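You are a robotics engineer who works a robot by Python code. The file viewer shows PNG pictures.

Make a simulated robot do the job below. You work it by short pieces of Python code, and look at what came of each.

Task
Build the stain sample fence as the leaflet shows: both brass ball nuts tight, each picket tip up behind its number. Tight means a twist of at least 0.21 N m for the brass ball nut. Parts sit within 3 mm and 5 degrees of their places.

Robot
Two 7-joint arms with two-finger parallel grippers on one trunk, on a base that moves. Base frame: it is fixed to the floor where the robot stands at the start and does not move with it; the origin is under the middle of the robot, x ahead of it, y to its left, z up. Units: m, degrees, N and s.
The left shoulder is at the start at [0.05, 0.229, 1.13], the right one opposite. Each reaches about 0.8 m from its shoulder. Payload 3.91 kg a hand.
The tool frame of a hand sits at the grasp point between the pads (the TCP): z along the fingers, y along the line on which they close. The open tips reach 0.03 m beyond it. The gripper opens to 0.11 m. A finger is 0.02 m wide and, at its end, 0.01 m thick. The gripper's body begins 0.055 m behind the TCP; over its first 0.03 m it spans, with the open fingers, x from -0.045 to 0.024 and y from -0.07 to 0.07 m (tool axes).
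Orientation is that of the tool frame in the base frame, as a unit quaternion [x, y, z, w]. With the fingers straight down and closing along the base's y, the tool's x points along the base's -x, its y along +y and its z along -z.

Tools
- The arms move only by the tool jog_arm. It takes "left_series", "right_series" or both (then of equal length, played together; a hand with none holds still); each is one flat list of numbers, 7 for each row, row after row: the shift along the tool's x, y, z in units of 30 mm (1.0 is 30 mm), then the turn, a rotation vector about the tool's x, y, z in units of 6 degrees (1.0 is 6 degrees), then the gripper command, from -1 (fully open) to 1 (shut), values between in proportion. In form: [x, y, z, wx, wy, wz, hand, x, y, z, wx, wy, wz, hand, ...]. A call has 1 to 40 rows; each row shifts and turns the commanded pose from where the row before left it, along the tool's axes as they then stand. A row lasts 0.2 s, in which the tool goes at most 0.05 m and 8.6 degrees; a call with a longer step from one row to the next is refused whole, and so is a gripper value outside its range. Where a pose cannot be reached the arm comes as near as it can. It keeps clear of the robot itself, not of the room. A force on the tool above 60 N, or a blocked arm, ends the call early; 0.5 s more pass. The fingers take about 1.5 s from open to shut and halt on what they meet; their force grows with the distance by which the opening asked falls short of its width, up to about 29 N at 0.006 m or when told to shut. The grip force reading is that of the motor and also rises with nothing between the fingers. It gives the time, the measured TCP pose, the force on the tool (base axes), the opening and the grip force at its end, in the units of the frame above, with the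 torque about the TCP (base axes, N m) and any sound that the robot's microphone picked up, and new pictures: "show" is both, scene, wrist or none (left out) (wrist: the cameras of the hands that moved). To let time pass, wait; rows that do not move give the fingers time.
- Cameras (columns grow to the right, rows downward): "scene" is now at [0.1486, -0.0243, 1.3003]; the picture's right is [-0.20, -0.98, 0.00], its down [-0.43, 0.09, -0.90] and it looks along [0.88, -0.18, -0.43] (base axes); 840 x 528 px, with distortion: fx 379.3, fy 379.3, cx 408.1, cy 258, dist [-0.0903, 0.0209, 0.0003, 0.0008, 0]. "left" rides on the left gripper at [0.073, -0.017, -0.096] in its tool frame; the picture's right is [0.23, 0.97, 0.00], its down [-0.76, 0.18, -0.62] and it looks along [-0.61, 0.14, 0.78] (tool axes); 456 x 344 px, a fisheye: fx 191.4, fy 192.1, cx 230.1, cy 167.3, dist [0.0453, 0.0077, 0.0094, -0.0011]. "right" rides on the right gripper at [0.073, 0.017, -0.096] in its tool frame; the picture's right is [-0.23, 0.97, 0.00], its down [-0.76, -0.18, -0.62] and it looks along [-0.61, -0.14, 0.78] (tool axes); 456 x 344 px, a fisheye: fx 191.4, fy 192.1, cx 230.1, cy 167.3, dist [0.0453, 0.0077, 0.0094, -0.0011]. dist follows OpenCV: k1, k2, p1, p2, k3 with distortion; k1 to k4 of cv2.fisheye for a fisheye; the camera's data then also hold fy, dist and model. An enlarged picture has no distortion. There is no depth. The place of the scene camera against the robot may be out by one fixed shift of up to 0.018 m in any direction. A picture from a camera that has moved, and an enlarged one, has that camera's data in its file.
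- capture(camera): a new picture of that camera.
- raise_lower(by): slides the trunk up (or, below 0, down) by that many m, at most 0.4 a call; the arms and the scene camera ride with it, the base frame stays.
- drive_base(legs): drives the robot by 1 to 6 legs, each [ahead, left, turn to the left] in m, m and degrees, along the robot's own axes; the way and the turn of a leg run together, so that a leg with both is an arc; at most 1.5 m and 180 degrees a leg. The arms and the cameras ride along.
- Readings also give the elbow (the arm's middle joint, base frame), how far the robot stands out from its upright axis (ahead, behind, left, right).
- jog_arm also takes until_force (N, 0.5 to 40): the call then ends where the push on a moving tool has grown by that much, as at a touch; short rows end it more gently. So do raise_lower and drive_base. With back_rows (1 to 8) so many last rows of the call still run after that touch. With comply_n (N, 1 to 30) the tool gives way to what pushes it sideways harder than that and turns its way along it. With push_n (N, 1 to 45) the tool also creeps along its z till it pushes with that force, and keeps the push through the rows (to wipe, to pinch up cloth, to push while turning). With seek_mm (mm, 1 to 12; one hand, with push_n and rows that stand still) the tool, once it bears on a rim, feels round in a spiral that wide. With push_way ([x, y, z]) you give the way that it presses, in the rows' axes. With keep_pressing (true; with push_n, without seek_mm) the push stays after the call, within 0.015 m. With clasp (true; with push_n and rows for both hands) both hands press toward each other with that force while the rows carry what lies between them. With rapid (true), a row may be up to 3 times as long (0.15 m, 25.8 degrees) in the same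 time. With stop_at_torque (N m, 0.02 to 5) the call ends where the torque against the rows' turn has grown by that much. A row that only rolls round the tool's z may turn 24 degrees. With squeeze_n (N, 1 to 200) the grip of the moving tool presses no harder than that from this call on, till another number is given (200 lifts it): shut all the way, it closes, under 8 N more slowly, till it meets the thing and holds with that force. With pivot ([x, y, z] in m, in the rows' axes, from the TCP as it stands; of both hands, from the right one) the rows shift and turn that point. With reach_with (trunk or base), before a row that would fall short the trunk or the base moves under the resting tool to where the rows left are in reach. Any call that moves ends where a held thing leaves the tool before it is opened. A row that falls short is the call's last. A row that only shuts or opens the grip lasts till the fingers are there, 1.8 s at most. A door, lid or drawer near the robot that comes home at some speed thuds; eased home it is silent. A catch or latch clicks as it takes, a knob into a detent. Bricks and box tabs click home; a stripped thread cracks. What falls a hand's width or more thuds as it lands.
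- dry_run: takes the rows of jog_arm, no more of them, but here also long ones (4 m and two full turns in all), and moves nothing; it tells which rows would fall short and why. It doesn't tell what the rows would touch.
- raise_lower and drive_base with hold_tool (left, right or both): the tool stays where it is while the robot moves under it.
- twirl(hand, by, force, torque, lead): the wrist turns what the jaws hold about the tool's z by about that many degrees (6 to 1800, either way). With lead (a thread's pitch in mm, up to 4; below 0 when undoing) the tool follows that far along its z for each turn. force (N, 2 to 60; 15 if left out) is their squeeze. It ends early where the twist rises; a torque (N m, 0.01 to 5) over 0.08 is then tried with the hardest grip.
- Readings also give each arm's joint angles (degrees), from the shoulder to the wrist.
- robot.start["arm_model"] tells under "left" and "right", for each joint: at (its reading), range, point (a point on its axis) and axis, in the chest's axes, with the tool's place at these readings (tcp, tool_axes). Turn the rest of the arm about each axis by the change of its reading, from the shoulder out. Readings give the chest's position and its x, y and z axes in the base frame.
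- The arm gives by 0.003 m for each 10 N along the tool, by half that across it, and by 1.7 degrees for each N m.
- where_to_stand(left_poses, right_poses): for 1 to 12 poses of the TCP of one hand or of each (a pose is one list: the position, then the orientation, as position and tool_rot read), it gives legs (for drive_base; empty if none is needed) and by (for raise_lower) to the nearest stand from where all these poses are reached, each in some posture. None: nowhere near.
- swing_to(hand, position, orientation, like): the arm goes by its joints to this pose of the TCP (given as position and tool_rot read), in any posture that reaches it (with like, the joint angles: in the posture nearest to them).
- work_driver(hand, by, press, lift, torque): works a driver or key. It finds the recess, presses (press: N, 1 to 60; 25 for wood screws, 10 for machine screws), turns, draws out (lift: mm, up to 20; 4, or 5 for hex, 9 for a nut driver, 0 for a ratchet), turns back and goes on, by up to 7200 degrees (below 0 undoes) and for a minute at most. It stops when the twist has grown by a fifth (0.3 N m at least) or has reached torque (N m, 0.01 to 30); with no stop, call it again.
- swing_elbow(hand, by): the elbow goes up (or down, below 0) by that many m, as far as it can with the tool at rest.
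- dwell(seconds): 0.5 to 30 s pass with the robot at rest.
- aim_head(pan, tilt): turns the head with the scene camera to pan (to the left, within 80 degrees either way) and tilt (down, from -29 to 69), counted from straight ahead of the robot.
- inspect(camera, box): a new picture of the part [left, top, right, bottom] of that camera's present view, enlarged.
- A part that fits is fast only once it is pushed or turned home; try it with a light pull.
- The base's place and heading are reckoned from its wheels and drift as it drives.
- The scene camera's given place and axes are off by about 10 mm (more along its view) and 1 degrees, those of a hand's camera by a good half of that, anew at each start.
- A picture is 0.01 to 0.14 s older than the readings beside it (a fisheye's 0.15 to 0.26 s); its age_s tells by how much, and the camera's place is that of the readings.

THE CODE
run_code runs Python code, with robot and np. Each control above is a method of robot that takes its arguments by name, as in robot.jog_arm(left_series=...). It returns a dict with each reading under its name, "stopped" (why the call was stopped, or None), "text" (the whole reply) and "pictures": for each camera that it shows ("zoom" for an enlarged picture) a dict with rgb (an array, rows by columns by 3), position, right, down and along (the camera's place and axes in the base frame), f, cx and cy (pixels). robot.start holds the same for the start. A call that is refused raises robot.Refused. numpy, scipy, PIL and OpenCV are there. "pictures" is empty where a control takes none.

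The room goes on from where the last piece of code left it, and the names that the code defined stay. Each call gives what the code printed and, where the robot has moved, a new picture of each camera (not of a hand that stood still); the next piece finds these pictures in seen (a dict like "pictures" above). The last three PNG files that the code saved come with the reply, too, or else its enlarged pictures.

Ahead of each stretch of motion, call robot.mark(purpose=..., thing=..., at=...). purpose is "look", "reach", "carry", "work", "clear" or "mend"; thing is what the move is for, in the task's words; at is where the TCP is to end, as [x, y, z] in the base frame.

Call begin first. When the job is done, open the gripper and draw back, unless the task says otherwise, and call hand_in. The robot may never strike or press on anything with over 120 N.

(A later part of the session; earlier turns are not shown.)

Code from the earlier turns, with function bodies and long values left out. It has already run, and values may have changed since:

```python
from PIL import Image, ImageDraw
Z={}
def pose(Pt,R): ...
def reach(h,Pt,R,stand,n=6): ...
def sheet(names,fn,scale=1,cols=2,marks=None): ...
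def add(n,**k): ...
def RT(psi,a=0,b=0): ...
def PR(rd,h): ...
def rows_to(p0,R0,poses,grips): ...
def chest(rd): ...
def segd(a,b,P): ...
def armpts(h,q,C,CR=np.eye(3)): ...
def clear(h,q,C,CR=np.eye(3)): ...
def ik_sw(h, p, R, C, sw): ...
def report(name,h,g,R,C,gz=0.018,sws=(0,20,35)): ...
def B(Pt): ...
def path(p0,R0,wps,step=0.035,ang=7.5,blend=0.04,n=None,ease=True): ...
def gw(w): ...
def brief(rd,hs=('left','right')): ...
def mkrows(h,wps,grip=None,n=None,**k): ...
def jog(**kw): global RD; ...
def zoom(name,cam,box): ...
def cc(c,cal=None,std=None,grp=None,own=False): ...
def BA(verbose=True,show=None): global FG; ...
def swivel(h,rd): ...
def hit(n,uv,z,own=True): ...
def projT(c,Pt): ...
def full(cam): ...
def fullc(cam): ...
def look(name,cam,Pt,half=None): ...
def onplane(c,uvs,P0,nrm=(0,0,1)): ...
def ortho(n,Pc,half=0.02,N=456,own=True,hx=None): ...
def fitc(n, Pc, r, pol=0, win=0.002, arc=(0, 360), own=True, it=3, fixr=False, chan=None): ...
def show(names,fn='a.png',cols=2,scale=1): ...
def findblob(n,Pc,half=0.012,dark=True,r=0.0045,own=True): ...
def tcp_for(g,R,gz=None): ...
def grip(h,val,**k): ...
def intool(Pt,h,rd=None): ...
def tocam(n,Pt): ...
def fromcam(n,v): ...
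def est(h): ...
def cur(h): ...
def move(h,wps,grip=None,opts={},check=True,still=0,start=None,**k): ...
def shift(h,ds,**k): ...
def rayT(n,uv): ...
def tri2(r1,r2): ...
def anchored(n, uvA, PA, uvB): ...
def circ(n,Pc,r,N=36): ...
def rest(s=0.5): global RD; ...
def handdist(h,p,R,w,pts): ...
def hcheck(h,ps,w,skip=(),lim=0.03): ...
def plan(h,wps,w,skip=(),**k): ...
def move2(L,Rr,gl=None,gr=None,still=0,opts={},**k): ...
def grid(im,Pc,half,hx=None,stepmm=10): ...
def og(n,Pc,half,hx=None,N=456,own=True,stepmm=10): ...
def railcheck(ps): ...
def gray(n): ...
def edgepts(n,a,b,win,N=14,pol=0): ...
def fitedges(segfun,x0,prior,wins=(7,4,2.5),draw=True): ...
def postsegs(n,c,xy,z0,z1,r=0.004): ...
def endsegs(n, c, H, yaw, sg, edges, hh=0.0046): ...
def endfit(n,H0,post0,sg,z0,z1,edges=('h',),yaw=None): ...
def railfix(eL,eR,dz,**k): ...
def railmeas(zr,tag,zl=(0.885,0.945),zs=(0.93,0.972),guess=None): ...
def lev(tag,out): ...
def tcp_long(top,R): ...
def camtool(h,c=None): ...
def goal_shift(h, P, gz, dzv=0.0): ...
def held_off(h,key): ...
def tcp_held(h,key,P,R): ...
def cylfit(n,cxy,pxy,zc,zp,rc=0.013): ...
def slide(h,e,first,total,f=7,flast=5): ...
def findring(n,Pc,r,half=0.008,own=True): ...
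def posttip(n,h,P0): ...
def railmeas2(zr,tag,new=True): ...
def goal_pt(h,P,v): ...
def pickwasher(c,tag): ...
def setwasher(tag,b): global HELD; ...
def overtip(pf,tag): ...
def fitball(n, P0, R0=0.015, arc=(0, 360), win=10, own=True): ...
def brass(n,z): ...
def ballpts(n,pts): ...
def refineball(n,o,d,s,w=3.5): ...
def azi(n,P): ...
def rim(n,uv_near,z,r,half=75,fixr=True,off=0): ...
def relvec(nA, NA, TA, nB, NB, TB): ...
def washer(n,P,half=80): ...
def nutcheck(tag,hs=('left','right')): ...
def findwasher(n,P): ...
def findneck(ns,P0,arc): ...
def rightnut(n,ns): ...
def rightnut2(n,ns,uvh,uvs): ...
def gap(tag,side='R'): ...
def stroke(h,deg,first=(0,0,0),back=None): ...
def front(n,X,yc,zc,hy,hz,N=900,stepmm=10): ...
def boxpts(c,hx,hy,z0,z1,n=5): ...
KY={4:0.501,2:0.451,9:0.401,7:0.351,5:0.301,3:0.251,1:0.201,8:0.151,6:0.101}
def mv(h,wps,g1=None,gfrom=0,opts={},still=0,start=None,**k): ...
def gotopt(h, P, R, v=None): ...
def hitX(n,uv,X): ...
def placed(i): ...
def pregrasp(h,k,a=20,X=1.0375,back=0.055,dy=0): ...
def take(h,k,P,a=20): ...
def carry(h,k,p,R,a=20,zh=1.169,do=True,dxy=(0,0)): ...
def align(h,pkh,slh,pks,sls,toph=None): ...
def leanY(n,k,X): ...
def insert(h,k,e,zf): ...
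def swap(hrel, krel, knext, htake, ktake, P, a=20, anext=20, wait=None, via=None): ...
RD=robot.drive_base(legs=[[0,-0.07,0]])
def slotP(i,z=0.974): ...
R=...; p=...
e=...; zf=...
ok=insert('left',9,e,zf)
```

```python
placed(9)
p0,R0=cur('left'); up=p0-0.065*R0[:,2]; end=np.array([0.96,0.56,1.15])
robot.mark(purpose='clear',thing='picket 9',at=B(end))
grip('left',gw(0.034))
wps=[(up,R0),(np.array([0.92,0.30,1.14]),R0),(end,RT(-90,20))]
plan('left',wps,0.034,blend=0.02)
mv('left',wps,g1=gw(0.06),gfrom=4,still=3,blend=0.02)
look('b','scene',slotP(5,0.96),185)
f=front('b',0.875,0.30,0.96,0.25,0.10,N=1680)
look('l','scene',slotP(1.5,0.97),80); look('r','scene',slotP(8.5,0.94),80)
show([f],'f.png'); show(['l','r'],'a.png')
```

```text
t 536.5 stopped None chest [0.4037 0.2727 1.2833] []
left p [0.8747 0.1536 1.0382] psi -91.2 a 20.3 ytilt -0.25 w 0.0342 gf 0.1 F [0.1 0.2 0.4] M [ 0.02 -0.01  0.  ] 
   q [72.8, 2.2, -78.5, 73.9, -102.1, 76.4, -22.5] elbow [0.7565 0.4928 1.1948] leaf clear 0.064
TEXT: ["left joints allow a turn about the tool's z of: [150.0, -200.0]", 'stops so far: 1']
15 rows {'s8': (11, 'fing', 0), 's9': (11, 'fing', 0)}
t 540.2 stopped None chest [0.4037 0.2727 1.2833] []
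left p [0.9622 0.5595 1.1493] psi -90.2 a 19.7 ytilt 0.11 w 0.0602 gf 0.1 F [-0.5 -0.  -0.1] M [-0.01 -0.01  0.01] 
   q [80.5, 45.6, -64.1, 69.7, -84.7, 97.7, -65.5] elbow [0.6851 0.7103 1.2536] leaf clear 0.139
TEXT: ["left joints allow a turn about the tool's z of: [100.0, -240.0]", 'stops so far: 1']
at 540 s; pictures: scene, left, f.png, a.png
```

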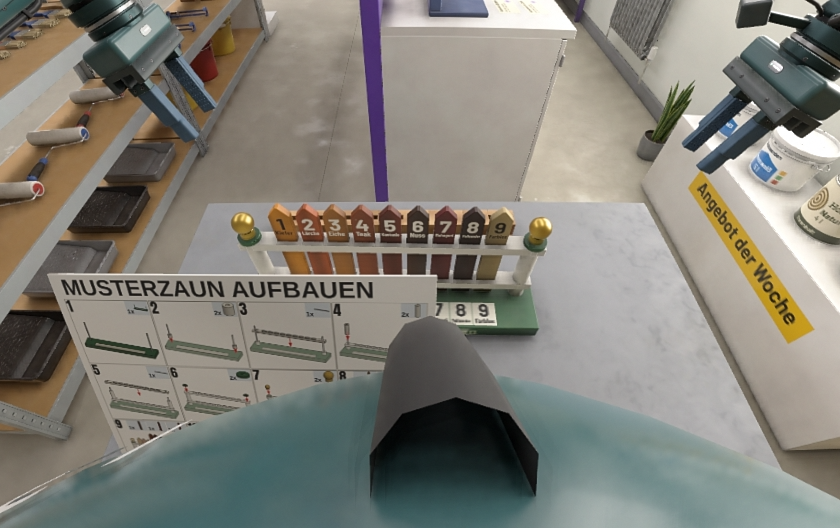

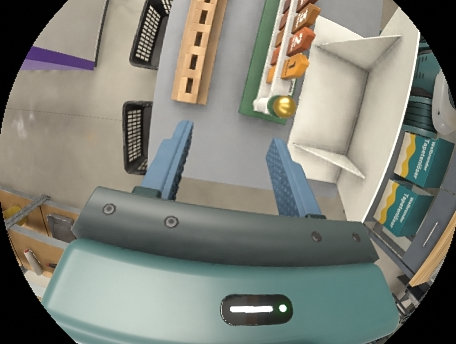

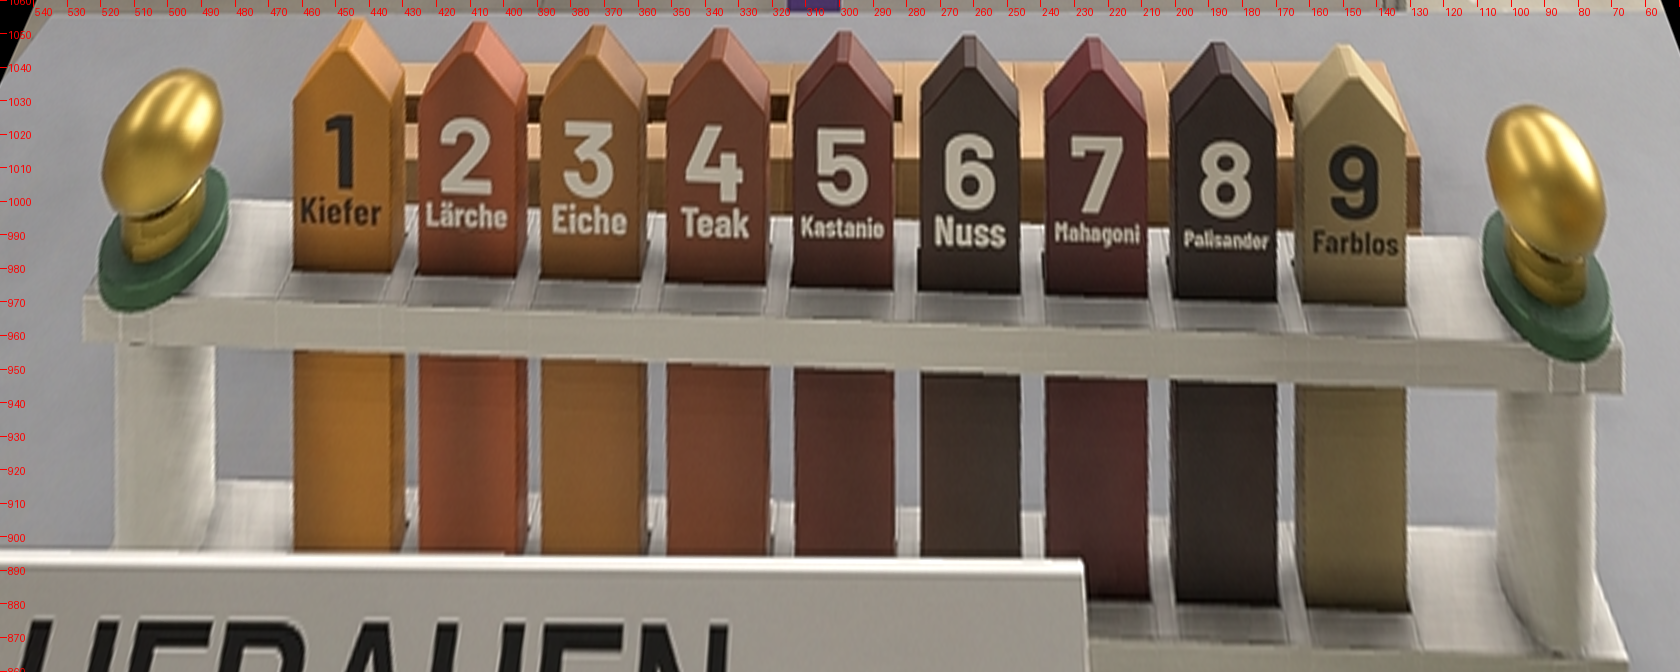

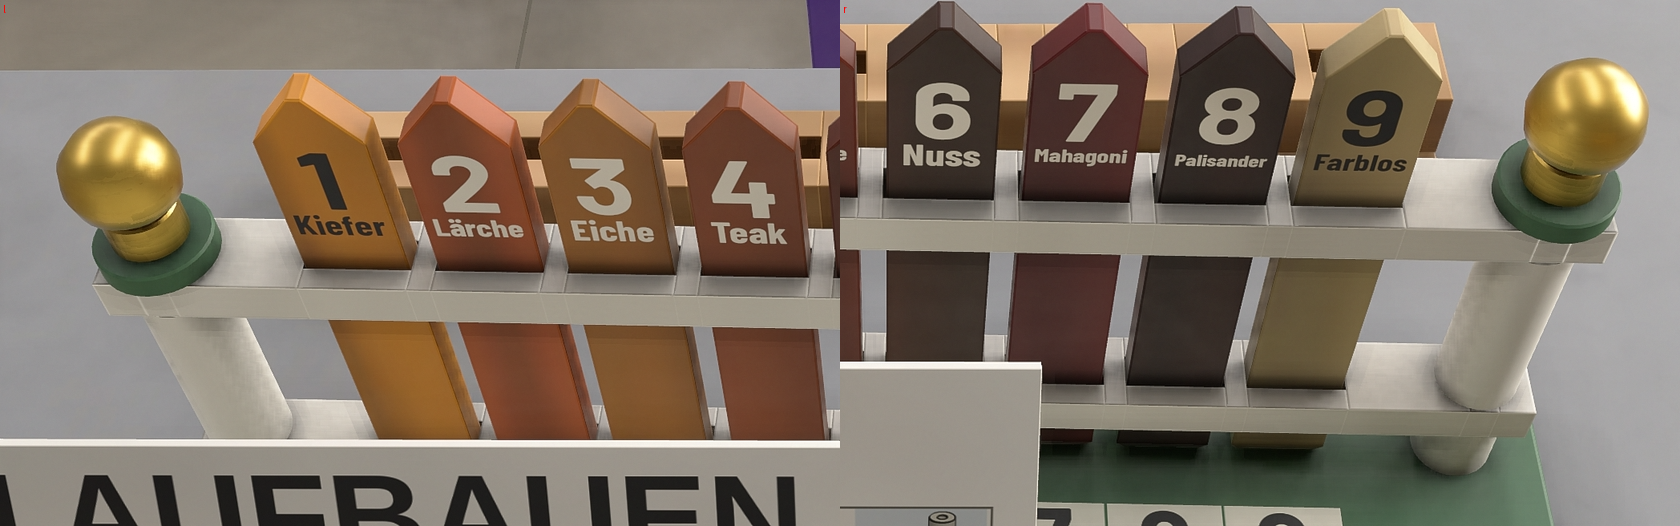

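```python
print([k for k in Z.keys()])
st=robot.start['pictures']['scene']
Image.fromarray(st['rgb']).resize((1680,1056),Image.LANCZOS).save('s0.png')
import glob; print(sorted(glob.glob('*.png')))
```

```text
['l0', 'r0', 's0', 'f1', 'f2', 'f3', 't1', 't2', 'a', 'b', 'c', 'l2a', 'l2b', 's2a', 's3a', 's3b', 's3c', 'l3a', 'l3b', 'l3c', 'r3a', 'r3b', 'r3c', 'lfA', 'lfB', 'rfA', 'rfB', 's3d', 'l3d', 'l3e', 'l3f', 'r3d', 'S3', 'w1', 'w2', 'l4a', 'l4b', 'l4c', 'l4d', 's4a', 's4b', 'l5a', 'l5b', 'l6a', 'l7a', 'l7b', 'tmp', 's7a', 'l8a', 'l8b', 's8a', 'l8c', 'l9a', 's9a', 'l10a', 's10a', 'l11a', 'l12a', 'l13a', 'l14a', 'l15a', 'l16a', 'l17a', 's17a', 'l18a', 'r19a', 'r19b', 's19a', 's19b', 'r20a', 'r20b', 'r21a', 'r22a', 's22a', 's23L', 's23R', 'l23', 's24L', 's24R', 'l24', 's25L', 's25R', 'l25', 's26L', 's26R', 'l26', 's27L', 's27R', 'l27', 's28L', 's28R', 'l28', 's29L', 's29R', 's30R', 'l30', 'r31', 'r32', 'r33', 'r33b', 's33', 'r34', 's34', 'l34', 'l35', 'r36', 'r37', 'r38', 'r39', 's39', 's40', 'r41', 's42L', 's42R', 'l42', 's43L', 's43R', 'l43', 's44L', 's44R', 'l44', 's45L', 's45R', 'l45', 's46L', 's46R', 'l46', 'r47', 'r48', 'r49', 'r49b', 'r50', 'r51', 's51', 's52', 'r52', 'r53', 'r54', 'r54b', 'r55', 'r56', 'l56', 'r57', 'r58', 'l58', 'r59', 'l59', 'l60', 's60', 'l61', 'r61', 'l62', 'r62', 'l63', 'r63', 's63L', 's63R', 'l64', 's64L', 'r64', 's64R', 's65L', 'l65', 's66L', 'l66', 's67L', 'l67', 's68L', 'l68', 'r69', 's69R', 'r70', 's70R', 's71R', 's72R', 's730R', 's731R', 's732R', 's74R', 's75R', 's76a', 's76b', 's76c', 's76d', 'd', 'e', 'k', 'l', 'r']
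['a.png', 'b.png', 'c.png', 'f.png', 'fing.png', 'h.png', 's.png', 's0.png']
at 540 s; pictures: s0.png
```

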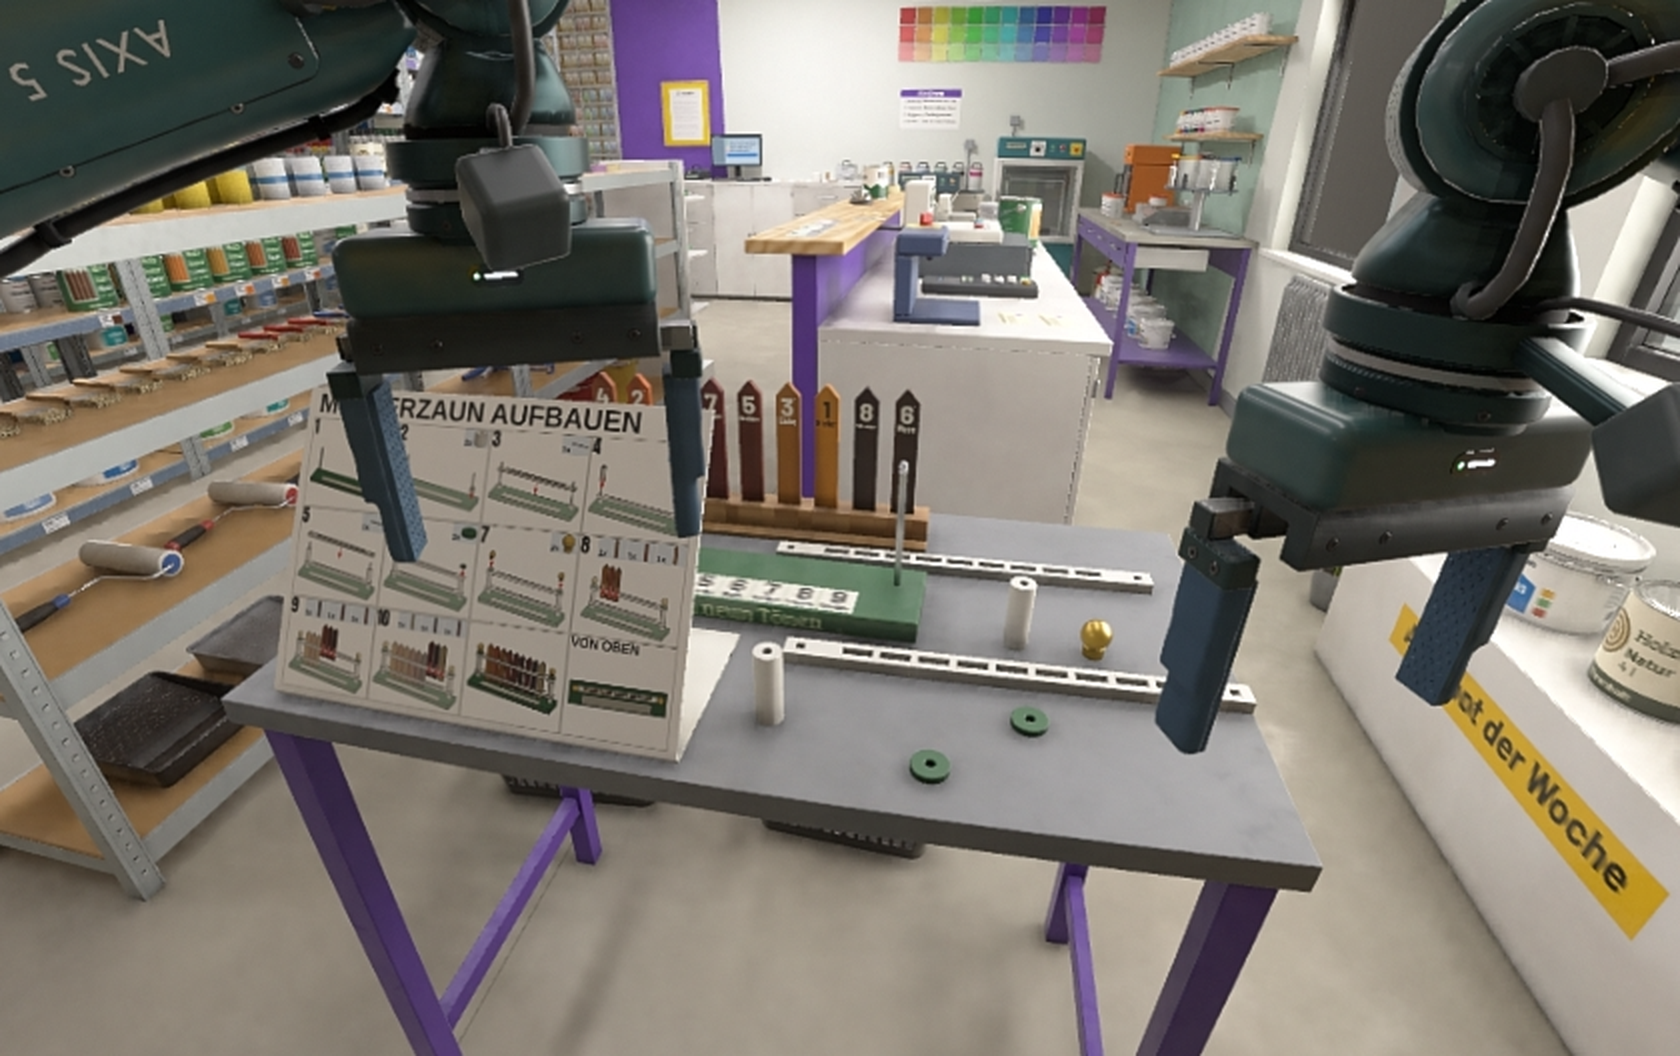

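Request:
hand_in()

```text
Handed in.
```

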